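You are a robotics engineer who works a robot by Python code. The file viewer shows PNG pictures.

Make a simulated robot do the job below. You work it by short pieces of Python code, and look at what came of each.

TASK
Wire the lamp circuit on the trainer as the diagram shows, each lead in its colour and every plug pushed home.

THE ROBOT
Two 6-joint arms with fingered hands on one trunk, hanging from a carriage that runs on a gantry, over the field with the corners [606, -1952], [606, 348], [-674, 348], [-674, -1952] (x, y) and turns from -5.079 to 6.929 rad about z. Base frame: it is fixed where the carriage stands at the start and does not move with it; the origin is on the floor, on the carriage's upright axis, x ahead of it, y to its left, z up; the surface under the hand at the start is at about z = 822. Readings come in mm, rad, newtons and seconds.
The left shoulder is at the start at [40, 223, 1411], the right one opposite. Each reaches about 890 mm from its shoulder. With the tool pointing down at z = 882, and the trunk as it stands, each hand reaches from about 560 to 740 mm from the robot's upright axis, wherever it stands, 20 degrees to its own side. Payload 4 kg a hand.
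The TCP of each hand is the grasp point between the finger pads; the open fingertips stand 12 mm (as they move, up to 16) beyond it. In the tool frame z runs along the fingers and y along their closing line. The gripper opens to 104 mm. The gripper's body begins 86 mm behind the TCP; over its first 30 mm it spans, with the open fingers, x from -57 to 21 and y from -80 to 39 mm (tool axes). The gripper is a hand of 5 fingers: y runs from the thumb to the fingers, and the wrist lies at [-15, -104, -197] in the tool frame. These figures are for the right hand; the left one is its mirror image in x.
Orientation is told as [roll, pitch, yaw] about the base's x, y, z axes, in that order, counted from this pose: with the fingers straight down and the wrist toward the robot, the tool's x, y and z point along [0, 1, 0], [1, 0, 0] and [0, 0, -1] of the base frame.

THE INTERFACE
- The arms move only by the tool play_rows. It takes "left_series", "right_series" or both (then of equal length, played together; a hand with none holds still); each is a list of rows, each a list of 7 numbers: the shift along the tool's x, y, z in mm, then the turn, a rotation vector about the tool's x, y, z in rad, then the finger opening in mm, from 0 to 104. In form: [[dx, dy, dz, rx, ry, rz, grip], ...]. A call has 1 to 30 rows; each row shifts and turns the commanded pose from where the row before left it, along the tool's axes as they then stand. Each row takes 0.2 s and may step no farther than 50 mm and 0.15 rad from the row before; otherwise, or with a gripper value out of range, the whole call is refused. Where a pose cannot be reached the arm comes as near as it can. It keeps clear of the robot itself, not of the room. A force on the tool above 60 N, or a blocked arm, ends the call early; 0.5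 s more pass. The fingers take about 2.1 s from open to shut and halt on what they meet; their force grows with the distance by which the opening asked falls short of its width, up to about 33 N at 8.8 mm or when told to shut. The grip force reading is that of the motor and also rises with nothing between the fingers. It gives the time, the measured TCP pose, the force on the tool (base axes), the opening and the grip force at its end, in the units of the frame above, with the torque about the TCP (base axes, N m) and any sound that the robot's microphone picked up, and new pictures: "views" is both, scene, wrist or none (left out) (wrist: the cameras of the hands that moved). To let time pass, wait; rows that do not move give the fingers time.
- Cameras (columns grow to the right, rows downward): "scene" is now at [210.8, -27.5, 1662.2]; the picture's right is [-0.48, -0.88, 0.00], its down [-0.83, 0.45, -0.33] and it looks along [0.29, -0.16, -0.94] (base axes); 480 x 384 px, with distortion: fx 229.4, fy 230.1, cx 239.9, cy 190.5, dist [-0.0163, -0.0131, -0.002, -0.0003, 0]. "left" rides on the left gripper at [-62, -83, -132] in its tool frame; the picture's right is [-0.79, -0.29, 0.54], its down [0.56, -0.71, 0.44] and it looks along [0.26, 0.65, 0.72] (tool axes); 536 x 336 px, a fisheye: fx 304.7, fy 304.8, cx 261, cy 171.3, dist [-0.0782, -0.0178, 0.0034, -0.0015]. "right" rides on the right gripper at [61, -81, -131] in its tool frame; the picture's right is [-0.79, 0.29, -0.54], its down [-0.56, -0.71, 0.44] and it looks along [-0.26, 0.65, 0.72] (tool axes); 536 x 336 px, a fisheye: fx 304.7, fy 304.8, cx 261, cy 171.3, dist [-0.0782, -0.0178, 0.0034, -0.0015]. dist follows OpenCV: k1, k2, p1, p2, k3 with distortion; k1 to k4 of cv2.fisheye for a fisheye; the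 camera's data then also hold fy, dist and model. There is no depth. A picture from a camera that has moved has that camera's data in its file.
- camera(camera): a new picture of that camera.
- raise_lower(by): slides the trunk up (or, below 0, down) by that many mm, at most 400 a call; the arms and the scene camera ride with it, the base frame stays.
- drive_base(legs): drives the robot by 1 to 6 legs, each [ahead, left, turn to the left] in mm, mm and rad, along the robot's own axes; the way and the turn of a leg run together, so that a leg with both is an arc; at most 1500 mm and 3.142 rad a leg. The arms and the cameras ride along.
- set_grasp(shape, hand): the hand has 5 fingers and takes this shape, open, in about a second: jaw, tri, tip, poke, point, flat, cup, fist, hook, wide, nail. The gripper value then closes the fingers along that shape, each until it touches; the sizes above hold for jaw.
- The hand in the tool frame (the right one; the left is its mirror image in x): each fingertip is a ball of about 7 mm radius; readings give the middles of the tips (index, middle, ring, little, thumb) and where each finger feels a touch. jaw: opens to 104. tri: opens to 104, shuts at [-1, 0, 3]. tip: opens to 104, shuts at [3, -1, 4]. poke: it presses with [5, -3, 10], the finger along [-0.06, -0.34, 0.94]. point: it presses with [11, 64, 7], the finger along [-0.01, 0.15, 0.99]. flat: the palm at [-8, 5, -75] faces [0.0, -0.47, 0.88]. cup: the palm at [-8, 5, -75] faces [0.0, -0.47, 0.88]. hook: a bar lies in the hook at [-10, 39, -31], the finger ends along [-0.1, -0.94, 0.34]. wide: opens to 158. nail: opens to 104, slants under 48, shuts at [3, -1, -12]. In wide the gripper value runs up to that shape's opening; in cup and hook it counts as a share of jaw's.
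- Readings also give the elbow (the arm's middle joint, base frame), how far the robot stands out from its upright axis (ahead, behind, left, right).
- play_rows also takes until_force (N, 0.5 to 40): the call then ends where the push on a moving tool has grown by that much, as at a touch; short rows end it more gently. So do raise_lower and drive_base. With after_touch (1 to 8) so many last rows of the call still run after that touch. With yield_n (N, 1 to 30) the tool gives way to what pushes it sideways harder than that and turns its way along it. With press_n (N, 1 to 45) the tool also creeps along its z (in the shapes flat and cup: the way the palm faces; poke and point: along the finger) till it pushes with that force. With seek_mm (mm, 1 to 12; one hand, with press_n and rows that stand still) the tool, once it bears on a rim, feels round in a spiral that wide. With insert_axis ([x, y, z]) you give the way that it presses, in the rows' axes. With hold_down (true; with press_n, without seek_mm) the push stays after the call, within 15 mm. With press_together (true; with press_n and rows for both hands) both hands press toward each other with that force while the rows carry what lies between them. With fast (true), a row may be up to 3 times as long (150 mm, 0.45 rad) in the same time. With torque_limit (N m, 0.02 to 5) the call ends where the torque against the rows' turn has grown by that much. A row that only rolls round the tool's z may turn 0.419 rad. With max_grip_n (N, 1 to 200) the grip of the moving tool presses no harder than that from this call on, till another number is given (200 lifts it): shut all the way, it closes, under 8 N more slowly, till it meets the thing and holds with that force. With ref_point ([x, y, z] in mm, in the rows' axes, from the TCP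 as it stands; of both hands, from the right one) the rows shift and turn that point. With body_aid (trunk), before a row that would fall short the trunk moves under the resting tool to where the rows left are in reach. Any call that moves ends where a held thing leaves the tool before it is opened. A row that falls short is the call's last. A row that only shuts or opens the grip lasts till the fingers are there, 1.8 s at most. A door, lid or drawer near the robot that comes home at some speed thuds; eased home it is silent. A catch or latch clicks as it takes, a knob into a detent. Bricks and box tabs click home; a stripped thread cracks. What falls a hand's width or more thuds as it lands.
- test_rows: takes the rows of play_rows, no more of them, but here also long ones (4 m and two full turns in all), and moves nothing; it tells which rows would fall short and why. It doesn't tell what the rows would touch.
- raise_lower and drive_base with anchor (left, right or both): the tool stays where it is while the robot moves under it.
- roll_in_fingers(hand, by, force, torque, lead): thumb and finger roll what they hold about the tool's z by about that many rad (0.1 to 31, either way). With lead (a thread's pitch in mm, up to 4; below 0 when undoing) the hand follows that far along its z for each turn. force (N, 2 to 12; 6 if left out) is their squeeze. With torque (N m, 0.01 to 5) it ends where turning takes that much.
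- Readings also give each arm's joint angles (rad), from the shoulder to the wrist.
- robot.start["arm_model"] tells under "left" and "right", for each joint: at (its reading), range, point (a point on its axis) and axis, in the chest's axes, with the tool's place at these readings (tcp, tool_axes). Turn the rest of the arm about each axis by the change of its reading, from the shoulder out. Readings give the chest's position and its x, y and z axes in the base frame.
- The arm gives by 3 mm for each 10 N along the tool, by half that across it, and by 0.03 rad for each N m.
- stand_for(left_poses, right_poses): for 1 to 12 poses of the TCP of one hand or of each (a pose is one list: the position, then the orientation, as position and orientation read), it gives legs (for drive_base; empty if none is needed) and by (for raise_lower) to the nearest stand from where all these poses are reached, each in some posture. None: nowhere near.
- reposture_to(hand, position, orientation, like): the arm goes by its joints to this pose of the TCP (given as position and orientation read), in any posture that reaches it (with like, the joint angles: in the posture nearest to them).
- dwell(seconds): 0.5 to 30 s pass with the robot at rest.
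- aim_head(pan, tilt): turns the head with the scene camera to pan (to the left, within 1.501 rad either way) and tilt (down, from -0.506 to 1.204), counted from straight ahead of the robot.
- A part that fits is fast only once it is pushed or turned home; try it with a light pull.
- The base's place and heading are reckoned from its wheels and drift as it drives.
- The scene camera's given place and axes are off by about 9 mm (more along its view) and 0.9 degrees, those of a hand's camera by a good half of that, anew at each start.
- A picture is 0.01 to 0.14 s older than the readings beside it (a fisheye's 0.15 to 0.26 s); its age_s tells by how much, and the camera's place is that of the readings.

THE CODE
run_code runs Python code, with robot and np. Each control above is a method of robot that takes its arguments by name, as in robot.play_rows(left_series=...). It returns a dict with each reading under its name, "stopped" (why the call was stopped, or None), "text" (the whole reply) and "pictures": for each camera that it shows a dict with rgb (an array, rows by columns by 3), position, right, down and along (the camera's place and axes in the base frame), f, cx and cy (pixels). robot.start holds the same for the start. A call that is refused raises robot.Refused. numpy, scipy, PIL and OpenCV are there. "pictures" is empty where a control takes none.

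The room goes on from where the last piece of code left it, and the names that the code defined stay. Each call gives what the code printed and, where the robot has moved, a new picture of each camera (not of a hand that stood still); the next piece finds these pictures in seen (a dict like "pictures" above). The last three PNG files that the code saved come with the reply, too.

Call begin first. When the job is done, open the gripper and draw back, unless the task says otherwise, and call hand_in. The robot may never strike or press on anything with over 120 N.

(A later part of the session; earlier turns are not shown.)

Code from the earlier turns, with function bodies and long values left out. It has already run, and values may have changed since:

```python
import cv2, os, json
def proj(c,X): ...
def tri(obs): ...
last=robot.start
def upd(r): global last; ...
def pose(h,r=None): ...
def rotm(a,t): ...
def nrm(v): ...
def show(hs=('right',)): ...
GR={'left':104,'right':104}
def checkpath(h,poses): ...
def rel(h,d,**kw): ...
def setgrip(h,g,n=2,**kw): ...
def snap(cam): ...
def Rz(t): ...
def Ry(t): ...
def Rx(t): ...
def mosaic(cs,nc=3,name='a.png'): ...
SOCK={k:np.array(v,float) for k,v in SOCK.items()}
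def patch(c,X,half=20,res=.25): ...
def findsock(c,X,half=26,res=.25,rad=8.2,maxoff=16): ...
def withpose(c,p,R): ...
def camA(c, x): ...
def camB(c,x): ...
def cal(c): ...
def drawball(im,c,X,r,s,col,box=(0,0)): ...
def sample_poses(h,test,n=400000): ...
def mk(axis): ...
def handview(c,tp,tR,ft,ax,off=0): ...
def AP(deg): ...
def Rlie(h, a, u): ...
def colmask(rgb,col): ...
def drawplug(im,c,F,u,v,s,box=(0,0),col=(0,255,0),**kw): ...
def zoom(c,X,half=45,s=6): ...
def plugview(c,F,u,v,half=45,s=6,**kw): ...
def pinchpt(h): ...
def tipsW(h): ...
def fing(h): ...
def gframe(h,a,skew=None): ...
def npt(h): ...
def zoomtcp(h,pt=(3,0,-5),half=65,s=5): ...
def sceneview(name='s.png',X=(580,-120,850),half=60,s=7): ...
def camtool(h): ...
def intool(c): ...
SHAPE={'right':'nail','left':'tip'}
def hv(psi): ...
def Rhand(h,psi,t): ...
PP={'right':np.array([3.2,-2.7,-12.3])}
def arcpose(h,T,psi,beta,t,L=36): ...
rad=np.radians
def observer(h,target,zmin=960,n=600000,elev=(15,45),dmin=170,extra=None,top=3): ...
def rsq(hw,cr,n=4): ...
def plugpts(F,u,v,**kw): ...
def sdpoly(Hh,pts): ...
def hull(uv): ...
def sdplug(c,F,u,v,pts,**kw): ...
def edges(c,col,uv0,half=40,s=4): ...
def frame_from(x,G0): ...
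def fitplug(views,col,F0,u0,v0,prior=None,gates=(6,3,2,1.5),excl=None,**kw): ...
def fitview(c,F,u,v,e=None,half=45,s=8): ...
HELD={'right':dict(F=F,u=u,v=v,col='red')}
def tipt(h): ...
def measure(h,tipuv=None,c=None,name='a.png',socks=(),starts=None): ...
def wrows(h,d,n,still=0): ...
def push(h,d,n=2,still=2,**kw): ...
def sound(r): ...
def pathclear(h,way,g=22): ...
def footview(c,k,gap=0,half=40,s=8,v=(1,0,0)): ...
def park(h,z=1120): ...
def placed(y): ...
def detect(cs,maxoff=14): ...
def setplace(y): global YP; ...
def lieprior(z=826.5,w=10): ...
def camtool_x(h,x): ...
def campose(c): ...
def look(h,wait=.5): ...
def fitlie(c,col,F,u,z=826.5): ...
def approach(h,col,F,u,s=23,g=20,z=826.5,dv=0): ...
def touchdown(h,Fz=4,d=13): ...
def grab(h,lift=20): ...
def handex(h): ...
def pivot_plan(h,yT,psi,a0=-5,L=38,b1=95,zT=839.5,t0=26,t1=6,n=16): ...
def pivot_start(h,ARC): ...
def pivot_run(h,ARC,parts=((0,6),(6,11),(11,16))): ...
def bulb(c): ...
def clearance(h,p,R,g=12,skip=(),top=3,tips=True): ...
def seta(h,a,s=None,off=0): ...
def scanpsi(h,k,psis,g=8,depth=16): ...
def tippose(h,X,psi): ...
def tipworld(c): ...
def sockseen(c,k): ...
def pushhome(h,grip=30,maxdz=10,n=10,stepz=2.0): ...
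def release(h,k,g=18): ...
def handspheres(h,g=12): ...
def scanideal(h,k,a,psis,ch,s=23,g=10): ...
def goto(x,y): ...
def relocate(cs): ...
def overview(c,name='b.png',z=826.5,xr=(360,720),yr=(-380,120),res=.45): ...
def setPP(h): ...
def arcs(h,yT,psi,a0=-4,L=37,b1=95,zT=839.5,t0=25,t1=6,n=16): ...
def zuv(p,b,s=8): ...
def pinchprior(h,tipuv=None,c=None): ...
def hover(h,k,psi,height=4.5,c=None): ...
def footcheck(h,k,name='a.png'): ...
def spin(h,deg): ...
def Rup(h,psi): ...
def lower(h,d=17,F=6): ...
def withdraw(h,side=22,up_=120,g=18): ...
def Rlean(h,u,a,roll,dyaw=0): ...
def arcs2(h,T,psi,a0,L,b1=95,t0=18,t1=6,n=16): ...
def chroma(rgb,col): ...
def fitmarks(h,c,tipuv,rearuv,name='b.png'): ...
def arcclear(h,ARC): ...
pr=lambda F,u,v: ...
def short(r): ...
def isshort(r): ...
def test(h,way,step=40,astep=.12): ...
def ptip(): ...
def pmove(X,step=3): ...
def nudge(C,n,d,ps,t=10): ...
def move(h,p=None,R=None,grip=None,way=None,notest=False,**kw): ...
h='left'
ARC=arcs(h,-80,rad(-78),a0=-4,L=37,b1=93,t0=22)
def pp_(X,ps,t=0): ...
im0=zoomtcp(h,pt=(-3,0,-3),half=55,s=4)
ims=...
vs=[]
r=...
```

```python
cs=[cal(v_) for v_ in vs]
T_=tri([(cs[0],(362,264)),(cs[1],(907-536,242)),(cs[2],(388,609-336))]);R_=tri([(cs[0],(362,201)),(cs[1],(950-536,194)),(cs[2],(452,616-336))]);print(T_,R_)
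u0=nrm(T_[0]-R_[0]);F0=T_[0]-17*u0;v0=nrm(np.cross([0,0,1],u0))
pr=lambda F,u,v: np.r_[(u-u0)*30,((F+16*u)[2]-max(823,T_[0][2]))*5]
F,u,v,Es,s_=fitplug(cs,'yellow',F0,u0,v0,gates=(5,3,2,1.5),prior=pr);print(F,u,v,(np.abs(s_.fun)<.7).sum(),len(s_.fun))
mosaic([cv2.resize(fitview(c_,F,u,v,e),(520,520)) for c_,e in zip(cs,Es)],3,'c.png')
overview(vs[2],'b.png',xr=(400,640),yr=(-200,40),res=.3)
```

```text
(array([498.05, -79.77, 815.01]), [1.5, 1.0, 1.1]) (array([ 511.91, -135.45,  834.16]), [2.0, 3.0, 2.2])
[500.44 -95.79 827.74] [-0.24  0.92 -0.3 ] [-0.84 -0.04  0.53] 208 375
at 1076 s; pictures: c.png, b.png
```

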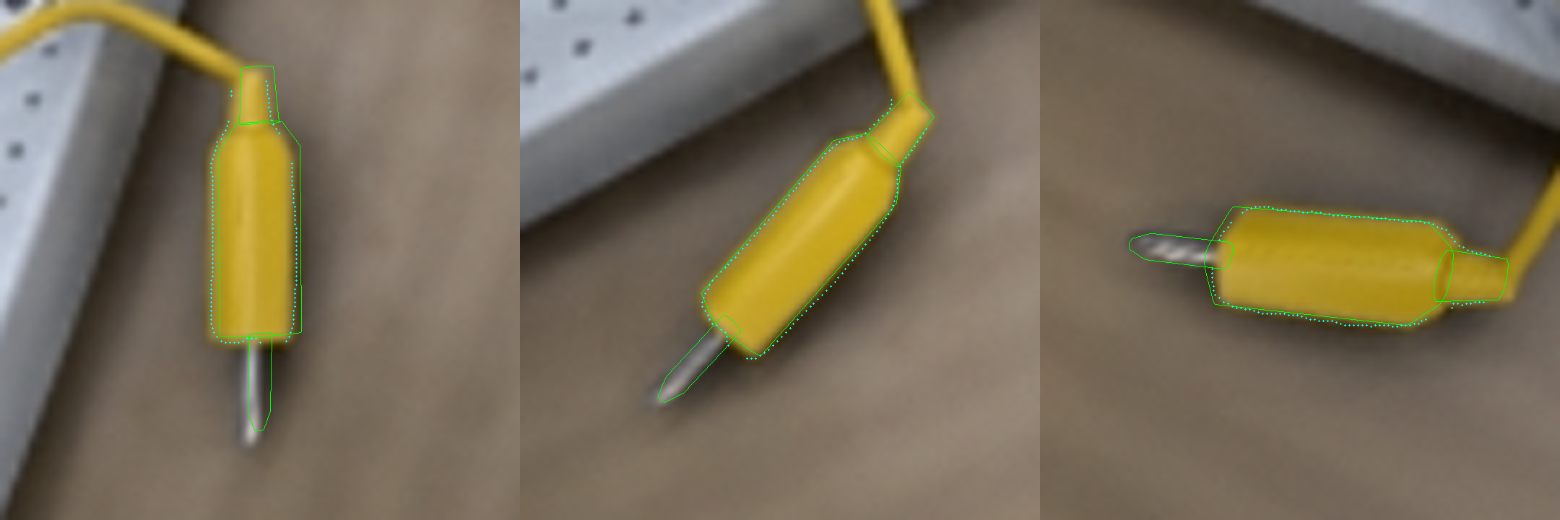

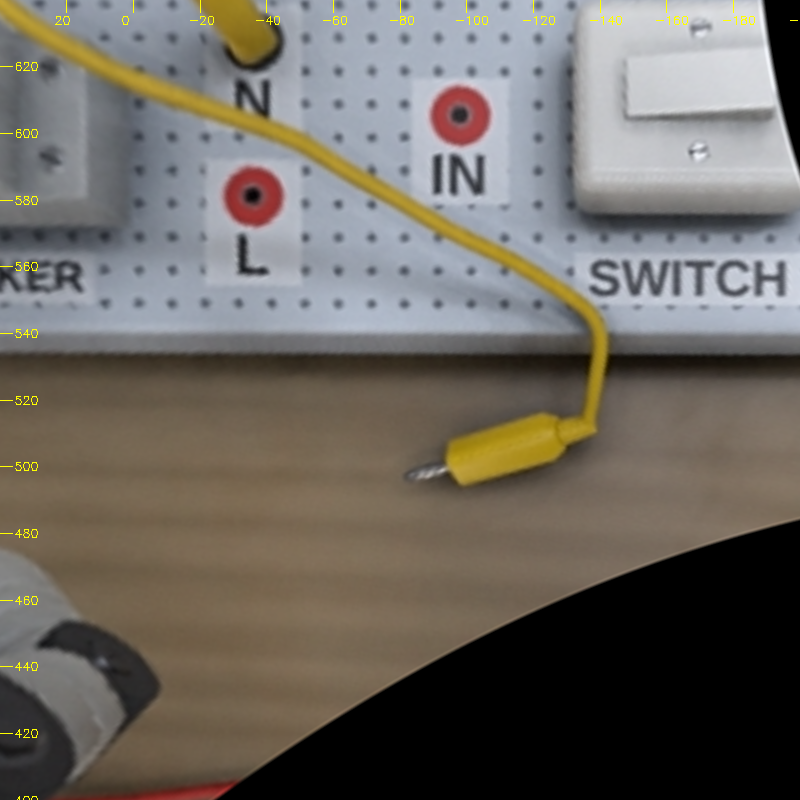

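```python
R=rotm(np.array([0,1.,0]),rad(-14))@Rhand(h,rad(20),rad(8))
r=move(h,np.array([490,-75,915.]),R,step=15,until_force=3)
upd(robot.set_grasp(shape='poke',hand=h));SHAPE[h]='poke';GR[h]=float(np.clip(last[h+'_grip_width'],0,104));PT=np.array(last[h+'_fingertips'][0]);print(PT)
S=np.array([512,-85,829.])
move(h,S+[0,0,20]-R@PT,R,step=10,until_force=3);c=look(h);ims=[c['rgb']];pw,Rw=campose(c);print('tip cam',pw+Rw@PT,ptip())
r=move(h,S-R@PT,R,step=3,until_force=2);print(ptip());pmove([500,-85,829]);pmove([487,-90,829]);c=look(h);ims.append(c['rgb'])
mosaic([cv2.resize(i,None,fx=1.5,fy=1.5) for i in ims],2,'a.png');overview(c,'b.png',xr=(420,580),yr=(-200,-20),res=.3)
```

```text
[-6.3  2.2  4. ]
tip cam [510.44 -85.22 849.66] [511.39 -84.74 849.47]
[512.03 -83.68 830.16]
[500.83 -84.98 828.56] [-0.2, 0.0, -0.1] None []
[486.73 -90.68 828.76] [0.9, -0.1, 0.7] None []
at 1089 s; pictures: scene, left, a.png, b.png
```

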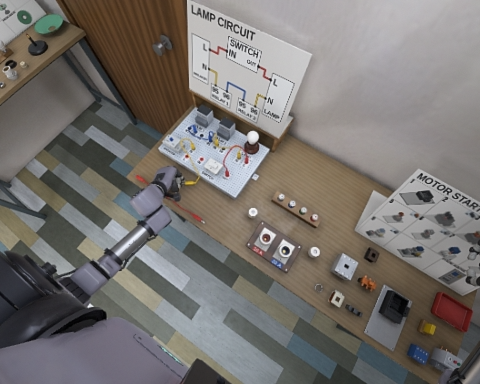

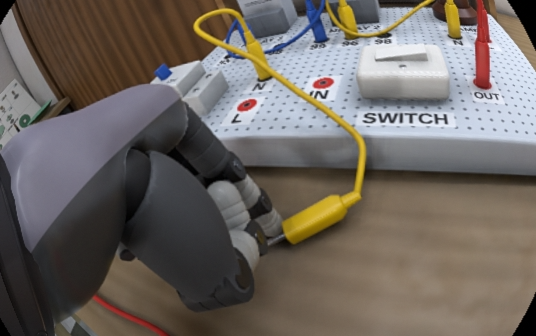

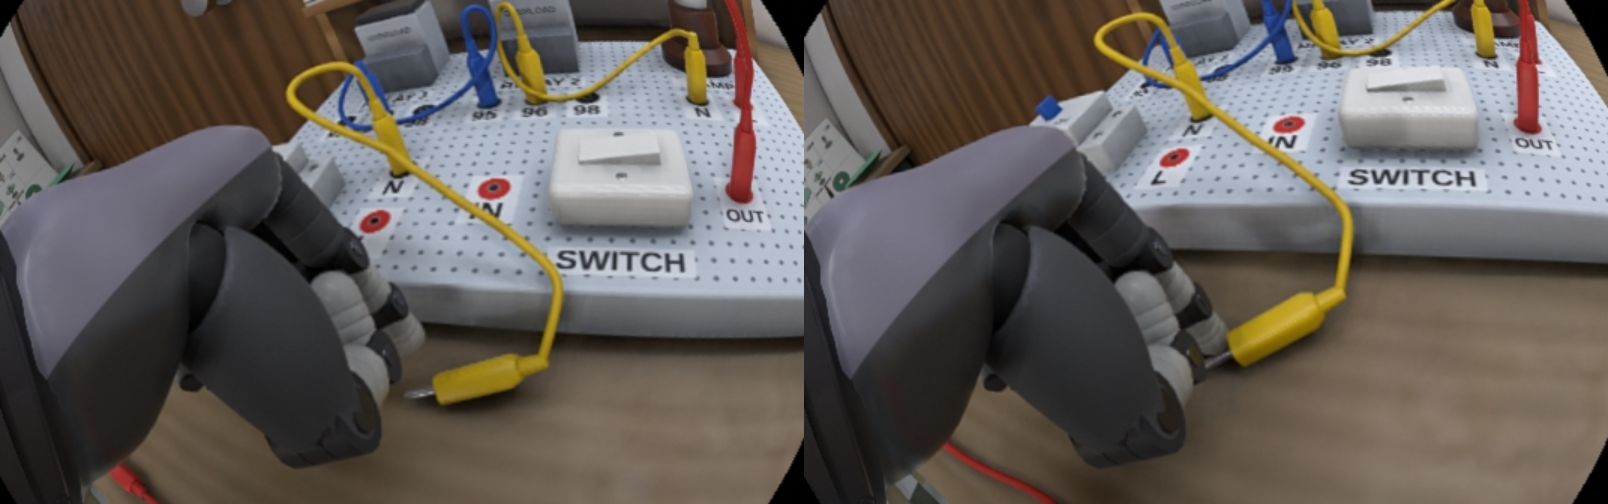

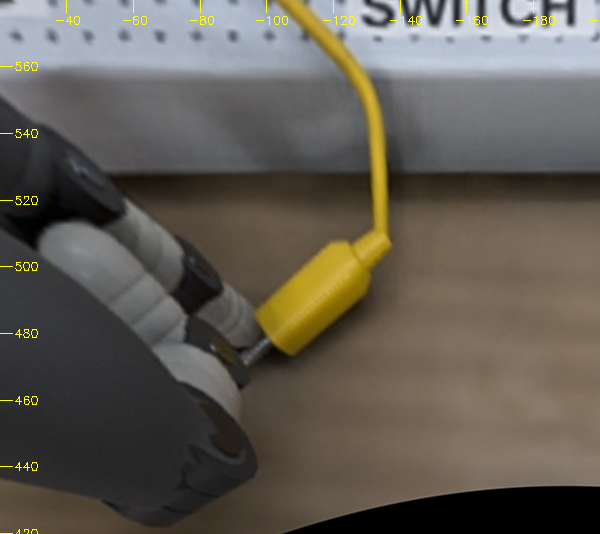

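```python
pmove([476,-98,829]);pmove([467,-109,829]);pmove(ptip()+[1,4,10]);pmove(ptip()+[0,5,60],10)
r=move(h,np.array([470,-95,895.]),Rhand(h,rad(25),0),step=10,astep=.08,until_force=3)
upd(robot.set_grasp(shape='nail',hand=h));SHAPE[h]='nail';setgrip(h,20,3,max_grip_n=200);vs=[look(h)]
r=move(h,np.array([485,-115,875.]),Rhand(h,rad(70),0),step=10,astep=.08,until_force=3);vs.append(look(h))
c=vs[-1];overview(c,'b.png',xr=(420,580),yr=(-200,-20),res=.3)
SKEW=(6,22,0);F,u,im=fitlie(vs[0],'yellow',[470,-118,826.5],hv(rad(155)));F,u,im2=fitlie(c,'yellow',F,u);mosaic([im,im2],2,'a.png')
```

```text
[475.93 -97.68 829.46] [0.2, -0.4, -0.4] None []
[ 465.93 -107.88  828.56] [0.1, 0.0, 0.3] None []
[ 466.33 -104.78  838.16] [0.4, -0.1, 0.0] None []
[468.73 -99.28 899.46] [-0.1, 0.1, -0.2] None []
lying [ 467.18 -117.95  826.72] [-0.98  0.21 -0.  ] 162 0.28
lying [ 467.76 -118.53  826.74] [-0.98  0.21 -0.  ] 174 0.3
at 1105 s; pictures: scene, left, b.png, a.png
```

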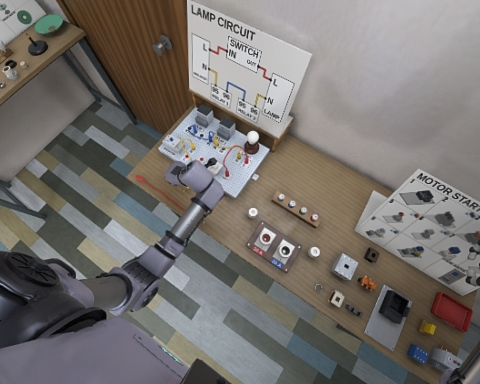

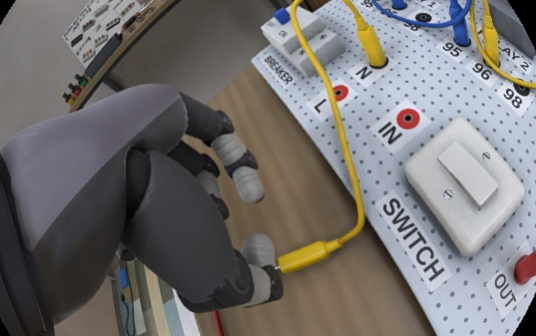

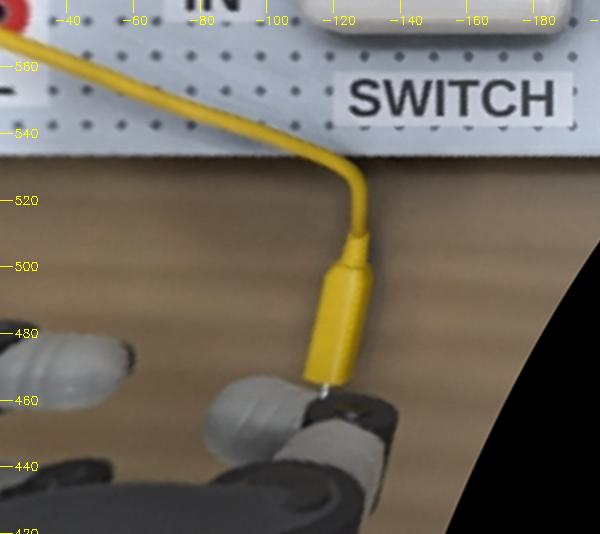

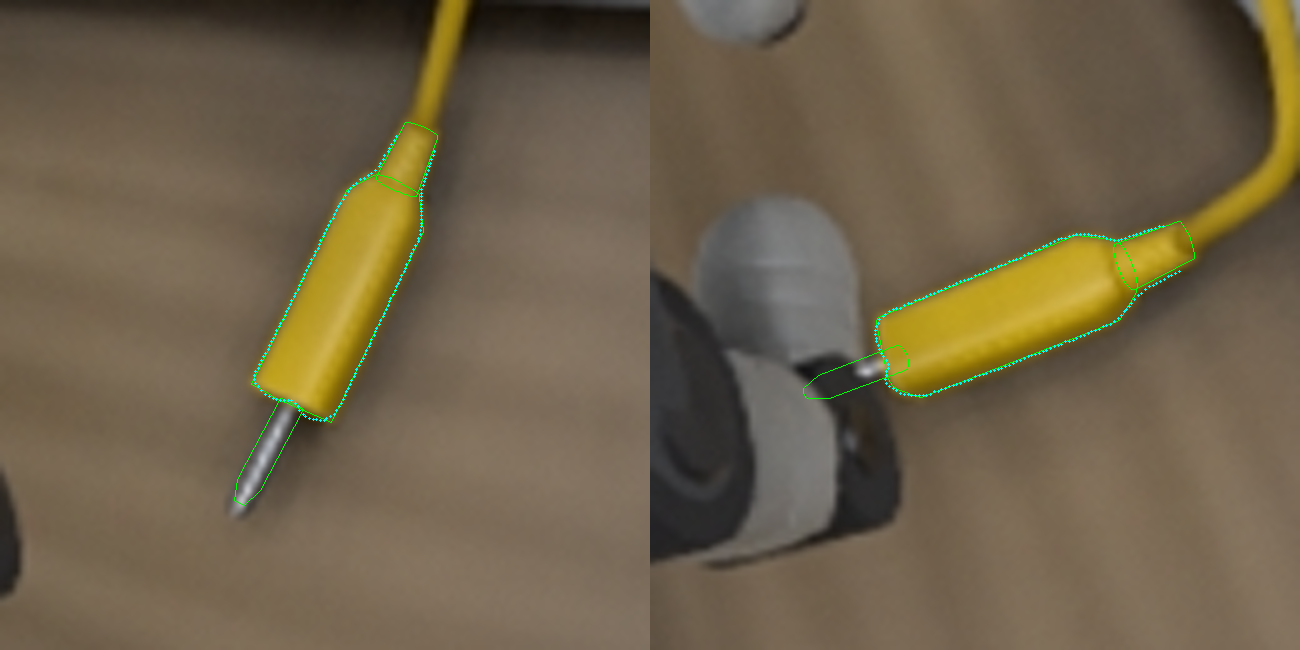

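```python
SKEW=(6.3,21,0)
for t0 in (10,16,20):
  for yT in (-146,-152):
    print(t0,yT,end=' ');arcclear(h,arcs2(h,[615.5+YP[0],yT,858],rad(90),-4,37,b1=89,t0=t0,t1=4))
SKEW=(6,22,0)
F,u,im2=approach(h,'yellow',F,u,s=22);show([h])
c=look(h);F,u,im=fitlie(c,'yellow',F,u);pw,Rw=campose(c);d=(F-22*u)-(pw+Rw@npt(h));print('off',d,'along',d@u,'across',d@np.cross([0,0,1],u))
mosaic([im2,im],2,'a.png')
```

```text
10 -146 [(1.1, 'rocker'), (2.6, 'switch'), (3.0, 'board'), (18.5, 'plug_R2_96'), (27.7, 'plug_LN')] [(0.36, 0), (0.36, 0)]
10 -152 [(1.1, 'rocker'), (2.6, 'switch'), (3.0, 'board'), (20.0, 'plug_R2_96'), (22.6, 'plug_LN')] [(0.35, 0), (0.35, 0)]
16 -146 [(-0.9, 'rocker'), (2.3, 'switch'), (6.8, 'board'), (19.4, 'plug_R2_96'), (30.4, 'plug_LN')] [(0.36, 0), (0.36, 0)]
16 -152 [(-0.9, 'rocker'), (2.0, 'switch'), (6.8, 'board'), (21.2, 'plug_R2_96'), (25.3, 'plug_LN')] [(0.35, 0), (0.35, 0)]
20 -146 [(-2.2, 'rocker'), (2.1, 'switch'), (9.3, 'board'), (20.3, 'plug_R2_96'), (31.5, 'plug_LN')] [(0.36, 0), (0.36, 0)]
20 -152 [(-2.2, 'rocker'), (1.4, 'switch'), (9.3, 'board'), (22.2, 'plug_R2_96'), (26.6, 'plug_LN')] [(0.35, 0), (0.35, 0)]
clear at grasp [(32.8, 'board', 18), (50.0, 'plug_OUT', 72), (59.2, 'switch', 21)]
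lying [ 468.04 -118.82  826.73] [-0.98  0.22 -0.  ] 153 0.36
corr [  0.49  -0.73 -11.21]
left [ 486.2 -123.3  824.1] [0.0, -0.004, 1.623] F [0.0, -0.8, -0.1] w 20.2 gf 0.0 q [-0.   -0.    1.41 -0.66 -1.47  1.71] m 0.4
lying [ 469.12 -119.65  826.73] [-0.98  0.22 -0.  ] 169 0.65
off [ -0.2    0.62 -10.06] along 0.32520459572214666 across -0.5666835878188016
at 1108 s; pictures: scene, left, a.png
```

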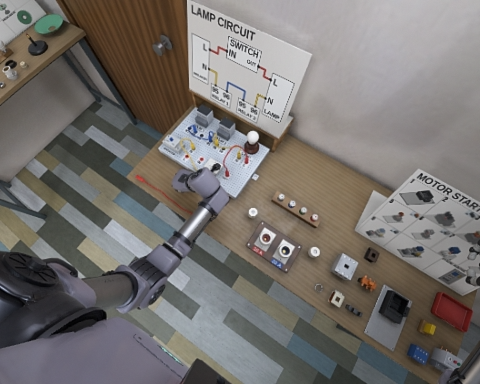

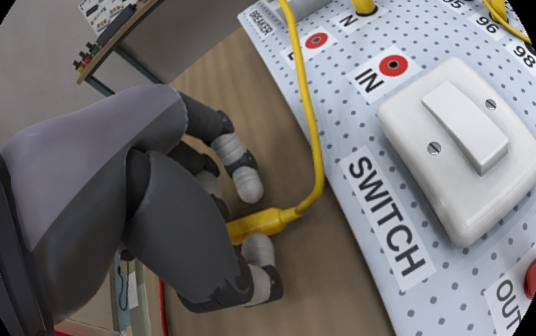

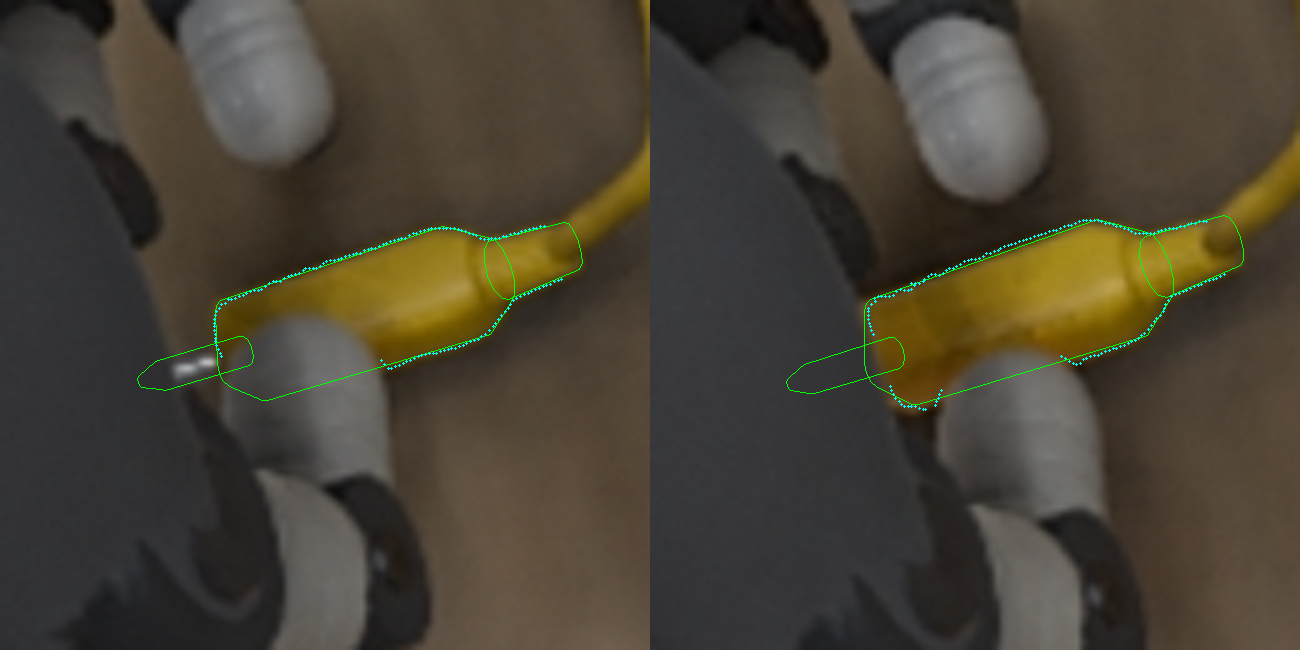

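```python
touchdown(h);ims=[zoomtcp(h,pt=npt(h),half=50)]
GR[h]=0;upd(robot.play_rows(**{h+'_series':[[0,0,0,0,0,0,0]]*4},max_grip_n=5,press_n=3));show([h]);fing(h);ims.append(zoomtcp(h,pt=npt(h),half=50))
setgrip(h,0,4,max_grip_n=12);show([h]);fing(h)
r=push(h,[0,0,25],n=5,still=2);print(isshort(r));show([h]);fing(h)
ims.append(zoomtcp(h,pt=npt(h),half=50));mosaic([cv2.resize(i,(400,400)) for i in ims],3,'b.png')
setPP(h);SKEW=(6.3,21,0);HELD[h]=dict(col='yellow',s=22);seta(h,0);c=measure(h,starts=[0,-6,6])
```

```text
STOPPED: stopped in row 10 (left hand): the force on the tool changed by as much as was asked; the commanded pose now lies on the row's line, as far along as the tool got
left [ 486.3 -125.2  816.7] [-0.001, -0.002, 1.623] F [0.9, -0.9, 1.0] w 20.6 gf 0.1 q [ 0.01 -0.01  1.37 -0.66 -1.45  1.73] m 0.4
[[ 492.64 -108.77  828.84]
 [ 486.8  -142.62  829.06]]
  tips [ -7.2  16.1 -12.1] [  0.4 -17.4 -12.4] touch [[-8.3, 14.8, -4.9], None, None, None, [-4.8, -12.5, -5.6]]
left [ 486.9 -124.3  814. ] [-0.001, -0.004, 1.625] F [0.0, 0.1, 3.2] w 8.2 gf 5.1 q [ 0.01 -0.01  1.37 -0.66 -1.45  1.74] m 0.4
  tips [ -7.2   9.2 -11.6] [ -1.  -13.3 -14. ] touch [[-6.2, 6.4, -10.0], None, None, None, [-1.6, -7.5, -13.0]]
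left [ 486.8 -124.6  813.8] [-0.001, -0.004, 1.625] F [-0.6, -0.2, 2.3] w 7.7 gf 11.8 q [ 0.01 -0.01  1.37 -0.66 -1.44  1.74] m 0.4
  tips [ -6.8   8.5 -13.8] [  0.  -12.  -13.2] touch [[-4.8, 5.4, -11.5], None, None, None, [-1.8, -6.7, -13.5]]
[]
left [ 487.3 -125.6  838.3] [0.0, -0.002, 1.623] F [0.3, -0.2, 0.7] w 7.1 gf 11.9 q [-0.01 -0.01  1.46 -0.66 -1.51  1.68] m 0.4
  tips [ -6.8   8.3 -11.3] [  0.  -12.  -13.2] touch [[-5.5, 3.7, -13.4], None, None, None, [-0.8, -7.3, -14.2]]
PP [ -3.4   -1.85 -12.25]
fit n 99 / 107 u [0.93 0.36 0.07] tip [33.84 12.48 -9.96] s -24.0 off 0.5 | world dir [-0.95  0.31 -0.07] tip [ 452.52 -113.83  848.24]
  box [191 179]
at 1115 s; pictures: scene, left, b.png, a.png
```

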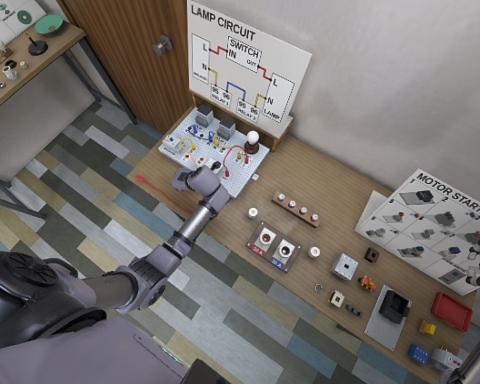

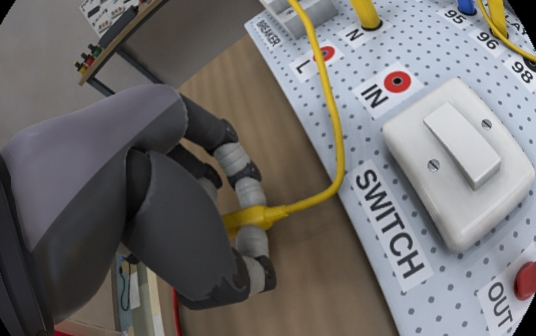

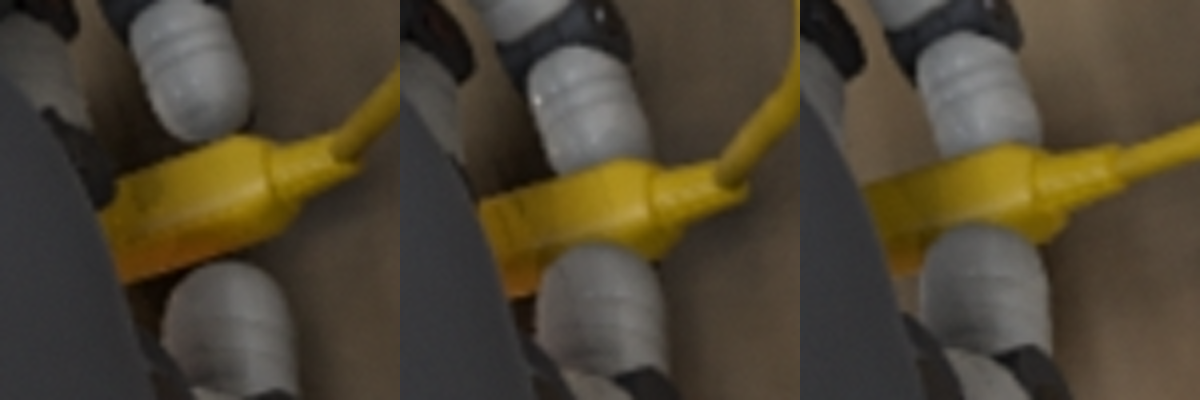

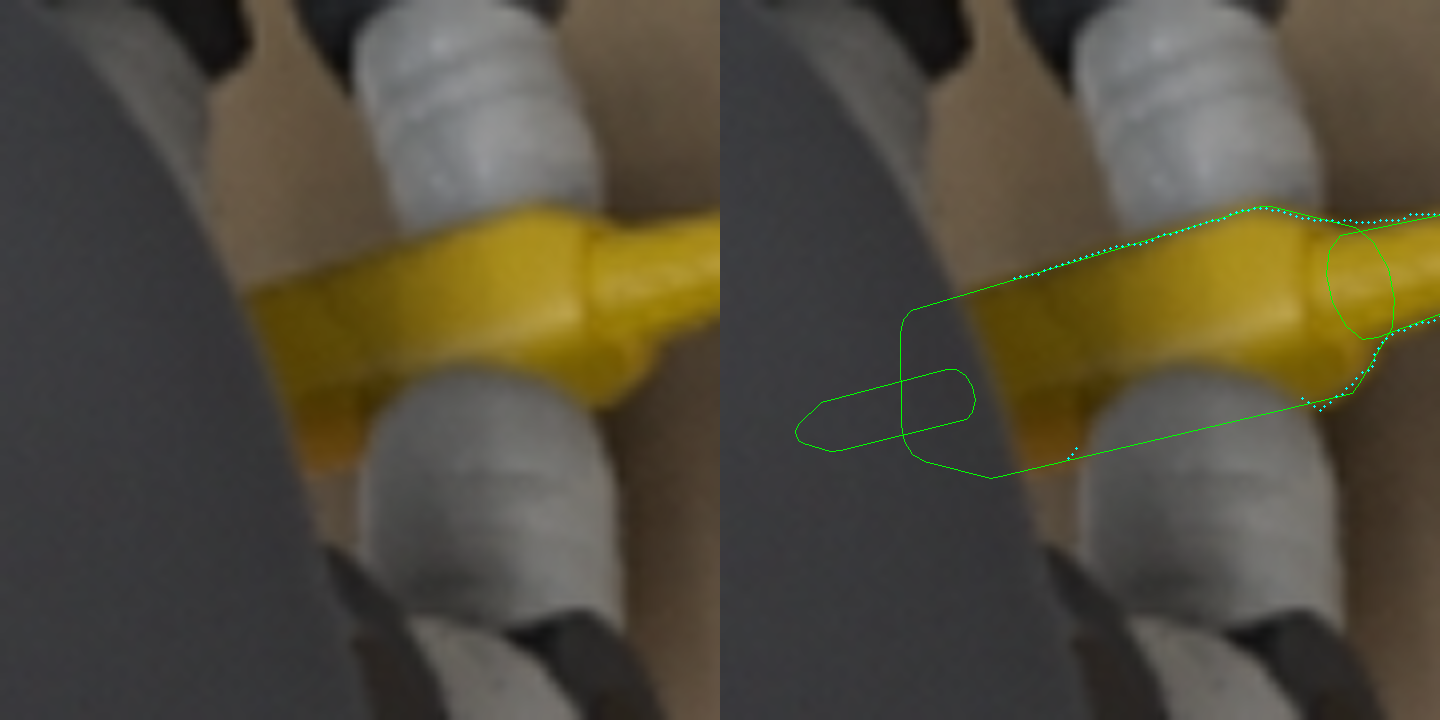

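```python
setgrip(h,0,3,max_grip_n=9);seta(h,2,s=25)
ARC=arcs2(h,[615.5+YP[0],-146,861],rad(90),2,41,b1=88,t0=9,t1=4);arcclear(h,ARC);p0,R0_=ARC[0];print(p0)
ims=[]
for way in ([pp_([495,-120,900],80),pp_([540,-110,955],82)],[pp_([610,-115,965],86,4)],[(p0+[6,8,75],R0_)],[(p0+[6,0,30],R0_)]):
    print(pathclear(h,way,8)[0]);r=move(h,way=way,step=8,astep=.07,until_force=3);show([h]);ims.append(look(h)['rgb'])
    if r['stopped']: break
fing(h);mosaic(ims,2,'a.png')
```

```text
[(9.9, 'rocker'), (10.4, 'board'), (11.3, 'switch'), (15.1, 'plug_R2_96'), (27.1, 'plug_LN')] [(0.36, 0), (0.36, 0)]
[ 655.65 -145.21  856.13]
(29.8, 'table', 0)
left [ 535.7 -107.4  944.2] [-0.002, 0.003, 1.725] F [-0.3, 0.3, -0.2] w 6.9 gf 9.1 q [ 0.18  0.04  1.57 -0.62 -1.81  1.58] m 0.2
(77.5, 'plug_BN', 3)
left [ 606.3 -114.2  952.9] [-0.067, 0.022, 1.793] F [0.0, -0.6, 0.0] w 6.9 gf 8.8 q [ 0.38  0.02  1.33 -0.62 -1.76  1.7 ] m 0.25
(41.8, 'diag', 73)
left [ 662.4 -137.1  929.7] [-0.148, 0.044, 1.857] F [0.4, -0.7, 0.5] w 6.9 gf 9.5 q [ 0.52 -0.03  1.04 -0.64 -1.62  1.91] m 0.37
(14.3, 'plug_R2_96', 2)
left [ 662.4 -145.5  886.2] [-0.157, 0.038, 1.855] F [0.4, 0.1, 0.3] w 6.9 gf 9.0 q [ 0.52 -0.04  0.89 -0.66 -1.5   2.01] m 0.36
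  tips [ -6.8   8.3 -11.3] [  0.2 -11.9 -13.3] touch [[-5.1, 3.2, -11.7], None, None, None, [-2.6, -8.2, -13.3]]
at 1132 s; pictures: scene, left, a.png
```

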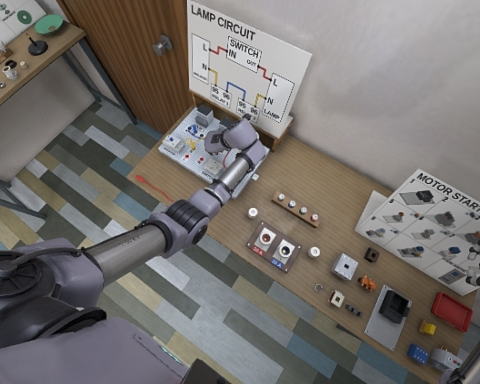

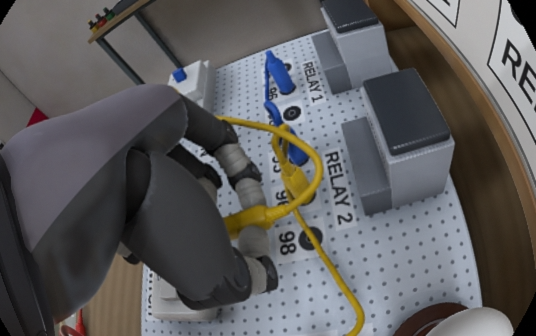

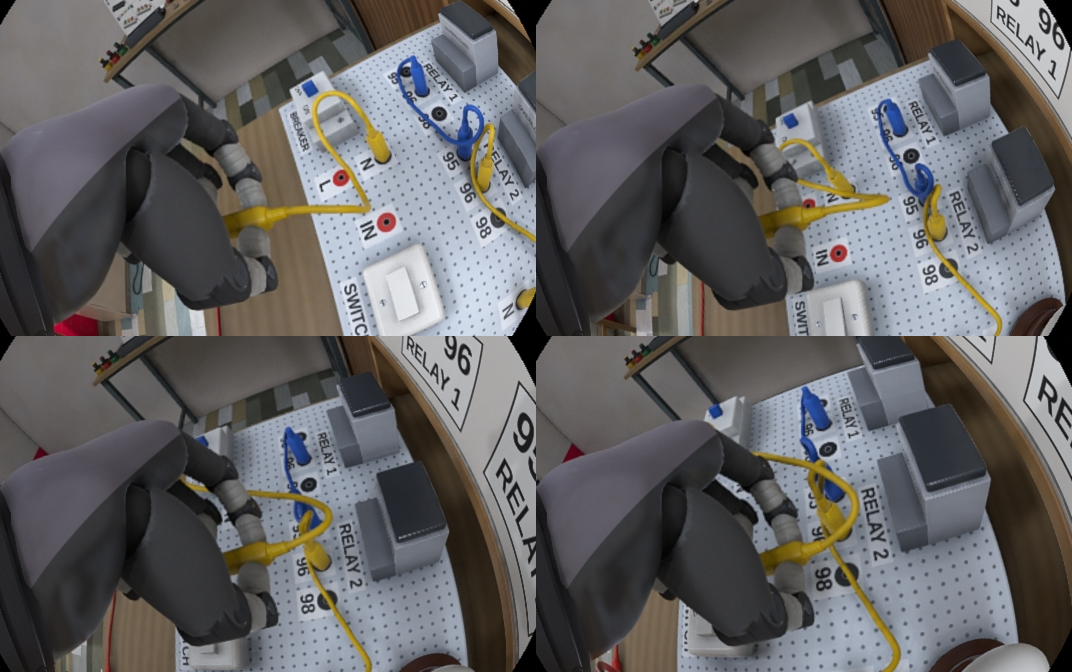

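```python
r=move(h,p0+[5,0,0],R0_,step=3,until_force=3);show([h]);fing(h);ims=[zoomtcp(h,pt=(-3,0,-3),half=55,s=4)]
if not r['stopped']:
    ims+=pivot_run(h,ARC,parts=((0,5),(5,9),(9,12)));mosaic(ims,4,'a.png')
```

```text
left [ 659.3 -144.7  855.8] [-0.153, 0.053, 1.864] F [-0.3, 0.5, 1.6] w 6.9 gf 9.1 q [ 0.54 -0.04  0.77 -0.65 -1.42  2.07] m 0.36
  tips [ -6.8   8.3 -11.3] [  0.2 -11.9 -13.3] touch [[-4.8, 3.5, -12.0], None, None, None, [-1.5, -8.2, -12.2]]
left [ 651.6 -144.3  869.2] [-0.126, 0.035, 1.855] F [-0.4, -0.2, 0.9] w 6.9 gf 8.9 q [ 0.52 -0.04  0.85 -0.66 -1.48  2.02] m 0.36
  tips [ -6.8   8.3 -11.3] [  0.2 -11.9 -13.3] touch [[-5.4, 4.7, -11.3], None, None, None, [-1.9, -8.3, -13.5]]
left [ 638.8 -146.1  881.7] [-0.11, 0.03, 1.864] F [-0.9, 0.6, -0.2] w 6.9 gf 9.1 q [ 0.47 -0.04  0.96 -0.65 -1.56  1.97] m 0.36
  tips [ -6.8   8.3 -11.3] [  0.2 -11.9 -13.3] touch [[-4.7, 4.2, -12.2], None, None, None, [-2.0, -7.1, -13.5]]
left [ 629.1 -145.4  886.4] [-0.09, 0.029, 1.856] F [0.2, -0.5, -0.1] w 6.9 gf 9.2 q [ 0.45 -0.04  1.01 -0.65 -1.59  1.94] m 0.36
  tips [ -6.8   8.3 -11.3] [  0.2 -11.9 -13.3] touch [[-5.9, 4.4, -11.7], None, None, None, [-2.8, -8.4, -13.4]]
at 1141 s; pictures: scene, left, a.png
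```

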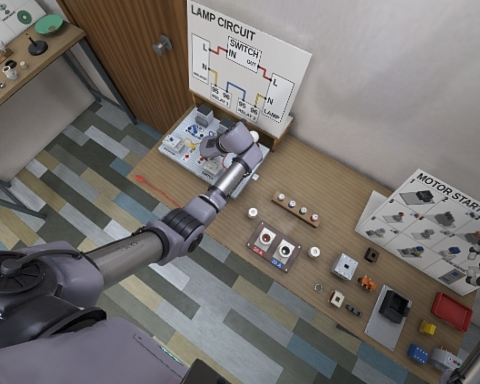

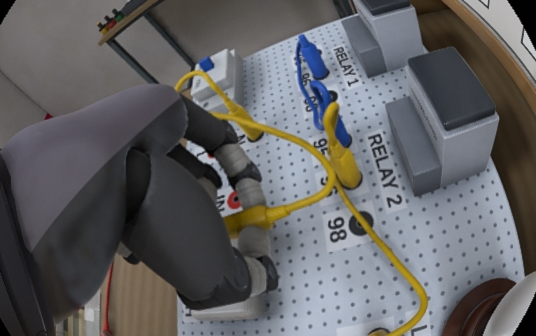

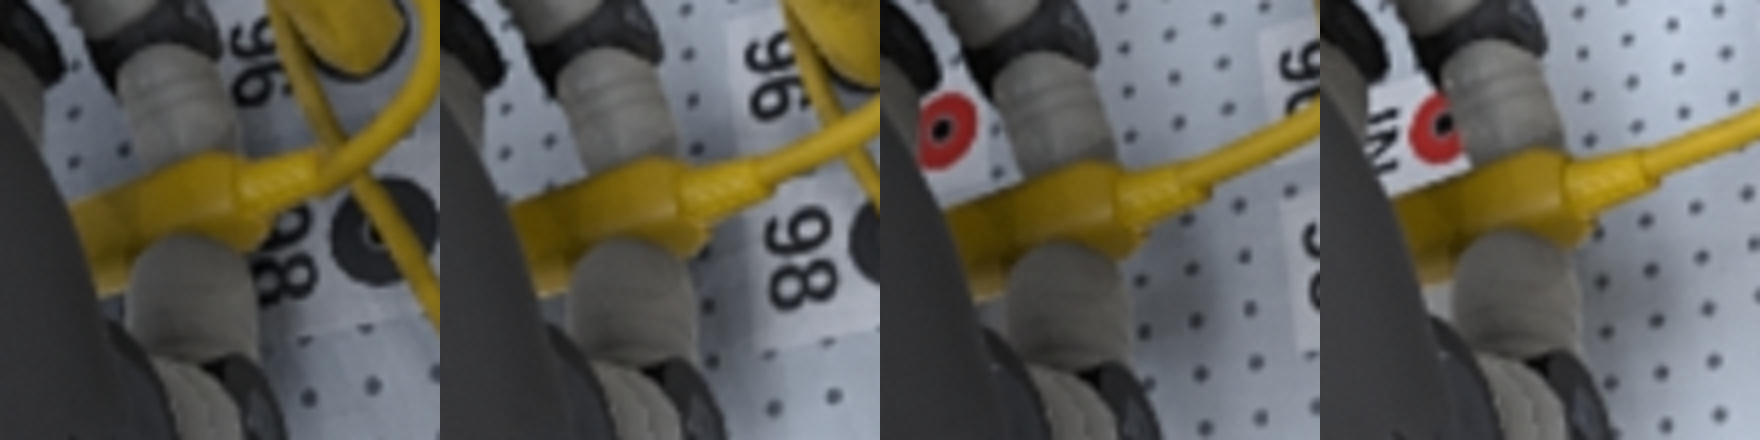

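```python
c=look(h);cc=cal(c)
for t0,zT in ((18,856),(22,856),(26,856),(22,855)):
    A_=arcs2(h,[615.5+YP[0],-146,zT],rad(90),2,41,b1=88,t0=t0,t1=4)
    out={}
    for p,R in A_:
        S_=handspheres(h,8);X=S_[:,:3]@R.T+p
        for k,b in dict(rk1=[582,600,-156,-143,850,873],rk2=[582,600,-168,-156,850,875],rk3=[582,600,-180,-168,850,877],sw=[566,615,-193,-131,850,869],bd=[535,780,-298,77,822,850.6]).items():
            lo=np.array(b[0::2])+YP[:3];hi=np.array(b[1::2])+YP[:3];d=np.linalg.norm(np.maximum(np.maximum(lo-X,X-hi),0),axis=1)-S_[:,3]
            out[k]=min(out.get(k,(99,0)),(round(float(d.min()),1),int(d.argmin())))
    print(t0,zT,out);arcclear(h,A_)
```

```text
18 856 {'rk1': (6.0, 42), 'rk2': (4.4, 42), 'rk3': (9.9, 42), 'sw': (6.3, 34), 'bd': (11.5, 0)}
[(2.1, 'rocker'), (5.8, 'switch'), (11.6, 'board'), (17.5, 'plug_R2_96'), (29.4, 'plug_LN')] [(0.36, 0), (0.36, 0)]
22 856 {'rk1': (4.8, 43), 'rk2': (3.3, 42), 'rk3': (9.3, 42), 'sw': (6.0, 78), 'bd': (14.2, 0)}
[(0.8, 'rocker'), (5.6, 'switch'), (14.3, 'board'), (18.8, 'plug_R2_96'), (31.1, 'plug_LN')] [(0.36, 0), (0.36, 0)]
26 856 {'rk1': (3.3, 43), 'rk2': (2.1, 42), 'rk3': (8.6, 42), 'sw': (5.5, 78), 'bd': (16.7, 0)}
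[(-0.7, 'rocker'), (5.0, 'switch'), (16.8, 'board'), (20.2, 'plug_R2_96'), (32.1, 'plug_LN')] [(0.36, 0), (0.36, 0)]
22 855 {'rk1': (3.8, 43), 'rk2': (2.4, 42), 'rk3': (8.8, 42), 'sw': (5.1, 78), 'bd': (13.2, 0)}
[(-0.2, 'rocker'), (4.6, 'switch'), (13.3, 'board'), (18.8, 'plug_R2_96'), (30.9, 'plug_LN')] [(0.36, 0), (0.36, 0)]
at 1141 s; pictures: scene
```

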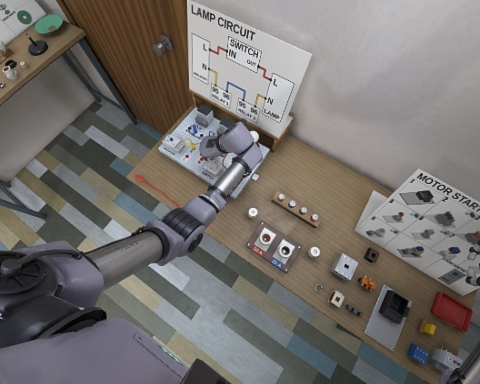

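```python
S_=handspheres(h,8);print(S_[[33,34,42,43,44,78,82]])
def swclear(A_):
    out={}
    for p,R in A_:
        X=S_[:,:3]@R.T+p
        for k,b in dict(rk1=[582,600,-156,-143,850,873],rk2=[582,600,-168,-156,850,875],rk3=[582,600,-180,-168,850,877],sw=[566,615,-193,-131,850,869],bd=[535,780,-298,77,822,850.6]).items():
            lo=np.array(b[0::2])+YP[:3];hi=np.array(b[1::2])+YP[:3];d=np.linalg.norm(np.maximum(np.maximum(lo-X,X-hi),0),axis=1)-S_[:,3]
            out[k]=min(out.get(k,(99,0)),(round(float(d.min()),1),int(d.argmin())))
    return out
for ps,yT,t0,zT in ((90,-143,18,857),(82,-143,18,857),(76,-143,18,857),(82,-143,22,857)):
    A_=arcs2(h,[615.5+YP[0],yT,zT],rad(ps),2,41,b1=88,t0=t0,t1=4);print(ps,yT,t0,swclear(A_));arcclear(h,A_)
im,b=zoom(cal(vs[-1]),np.array([600,-160,860.]),70,5);cc=cal(vs[-1])
for X in ([617.2,-143,857],[617.2,-131.8,851],[617.2,-193.8,851],[617.2,-131.8,868],[617.2,-193.8,868]):
    cv2.drawMarker(im,tuple((((proj(cc,np.array(X,float))[0]-b)+.5)*5-.5).round().astype(int).tolist()),(255,0,0),0,10)
mosaic([im],1,'a.png')
```

```text
[[ 26.   4. -37.   9.]
 [ 26.  13. -38.   9.]
 [ 42.   4. -46.   9.]
 [ 42.  13. -47.   9.]
 [ 42.  22. -48.   9.]
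 [ 27.  27. -39.   9.]
 [ 43.  22. -48.   9.]]
90 -143 18 {'rk1': (7.0, 42), 'rk2': (6.4, 42), 'rk3': (13.0, 42), 'sw': (7.3, 34), 'bd': (12.5, 0)}
[(3.1, 'rocker'), (6.8, 'switch'), (12.6, 'board'), (16.6, 'plug_R2_96'), (30.6, 'plug_R2_95')] [(0.36, 0), (0.36, 0)]
82 -143 18 {'rk1': (7.0, 42), 'rk2': (7.4, 42), 'rk3': (14.8, 42), 'sw': (7.3, 34), 'bd': (12.5, 0)}
[(3.0, 'rocker'), (6.9, 'switch'), (12.6, 'board'), (14.7, 'plug_R2_96'), (28.9, 'plug_R2_95')] [(0.37, 0), (0.36, 0)]
76 -143 18 {'rk1': (7.0, 42), 'rk2': (8.3, 42), 'rk3': (16.2, 42), 'sw': (7.3, 33), 'bd': (12.5, 0)}
[(3.0, 'rocker'), (7.0, 'switch'), (12.6, 'board'), (13.7, 'plug_R2_96'), (27.8, 'plug_R2_95')] [(0.37, 0), (0.37, 0)]
82 -143 22 {'rk1': (5.8, 42), 'rk2': (6.6, 42), 'rk3': (14.5, 42), 'sw': (7.2, 34), 'bd': (15.2, 0)}
[(1.8, 'rocker'), (6.7, 'switch'), (15.3, 'board'), (16.1, 'plug_R2_96'), (30.9, 'plug_R2_95')] [(0.37, 0), (0.36, 0)]
at 1141 s; pictures: a.png
```

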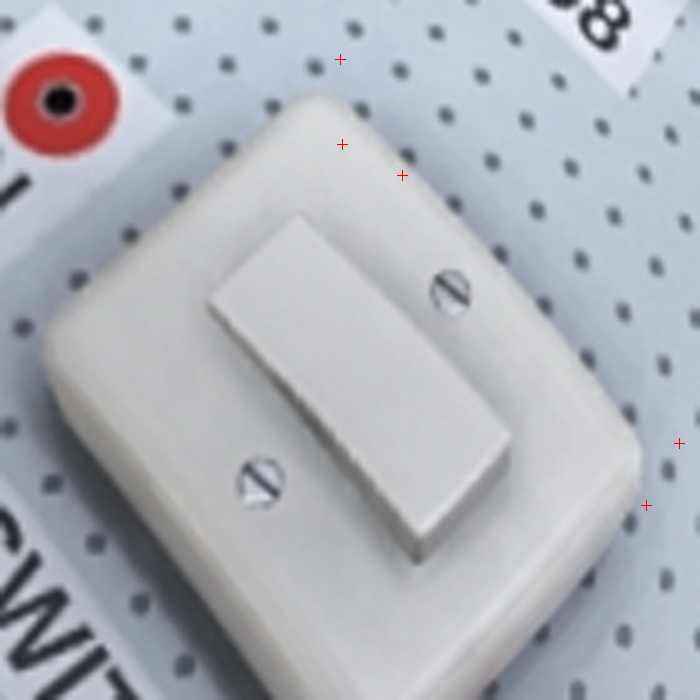

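```python
def arcsw(x): return arcs2(h,[x,-144,856],rad(85),2,41,b1=87,t0=20,t1=4)
ARC=arcsw(615.5+YP[0]);print(swclear(ARC));p0,R0_=ARC[0];pm,Rm=pose(h)
r=move(h,way=[(pm+[33,0,5],Rm),(p0+[6,0,22],R0_)],step=5,astep=.05,until_force=3)
r=move(h,p0+[5,0,0],R0_,step=2.5,until_force=3);show([h]);fing(h)
r=push(h,[-12,1,0],n=12,still=0,until_force=2);show([h]);fing(h);d=pose(h)[0]-p0;print('contact at',d,r['stopped'])
ims=[zoomtcp(h,pt=(-3,0,-3),half=55,s=4)]
if r['stopped']:
    ARC=arcsw(615.5+YP[0]+d[0]-.5);ims+=pivot_run(h,ARC,parts=((1,4),(4,7)));mosaic(ims,4,'a.png')
```

```text
{'rk1': (5.4, 42), 'rk2': (5.2, 42), 'rk3': (12.5, 42), 'sw': (6.3, 34), 'bd': (12.8, 0)}
left [ 660.6 -144.7  858.4] [-0.337, 0.097, 1.755] F [-1.1, 0.6, 1.3] w 6.9 gf 9.2 q [ 0.37 -0.03  1.01 -0.67 -1.27  2.06] m 0.37
  tips [ -6.8   8.3 -11.3] [  0.2 -11.9 -13.3] touch [[-4.0, 3.7, -12.5], None, None, None, [-1.5, -7.8, -13.3]]
left [ 650.4 -143.2  856.4] [-0.339, 0.097, 1.755] F [0.8, 0.7, 0.6] w 6.9 gf 8.9 q [ 0.34 -0.03  1.07 -0.66 -1.28  2.05] m 0.37
  tips [ -6.8   8.3 -11.3] [  0.2 -11.9 -13.3] touch [[-4.5, 4.1, -12.4], None, None, None, [-2.1, -7.6, -12.7]]
contact at [-5.4   3.38 -2.15] None
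at 1149 s; pictures: scene, left
```

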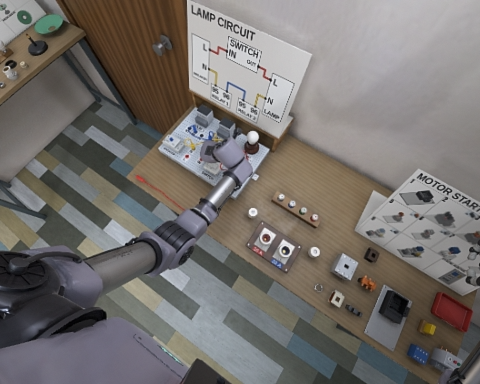

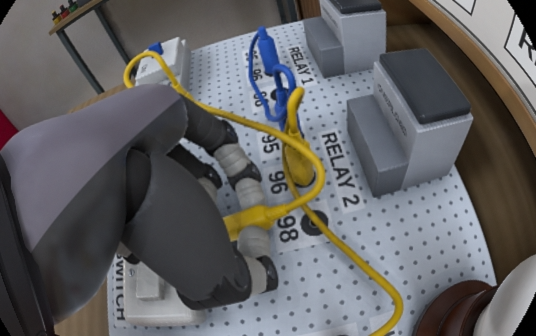

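```python
HELD[h]['col']='yellow2';seta(h,3,s=25);c=measure(h,starts=[0,-6,6,12]);sceneview('s.png',X=(620,-140,860),half=25,s=16)
pw,Rw=campose(c);print('pinch',pw+Rw@PP[h],pose(h)[0]+pose(h)[1]@PP[h],YP)
for k in ('R2_98','R1_98'): print(k,findsock(cal(c),SOCK[k],maxoff=6)[2]-SOCK[k])
```

```text
fit n 88 / 94 u [0.87 0.4  0.29] tip [30.72 13.61 -0.73] s -23.1 off -0.2 | world dir [-0.77  0.2  -0.6 ] tip [ 620.09 -136.58  846.57]
  box [196 179]
pinch [ 650.4  -144.46  870.13] [ 649.68 -143.86  869.3 ] [ 1.73 -0.86  0.21 -0.  ]
R2_98 [-1.27 -0.69  0.  ]
R1_98 [-0.92 -2.38  0.  ]
at 1150 s; pictures: scene, a.png, s.png
```

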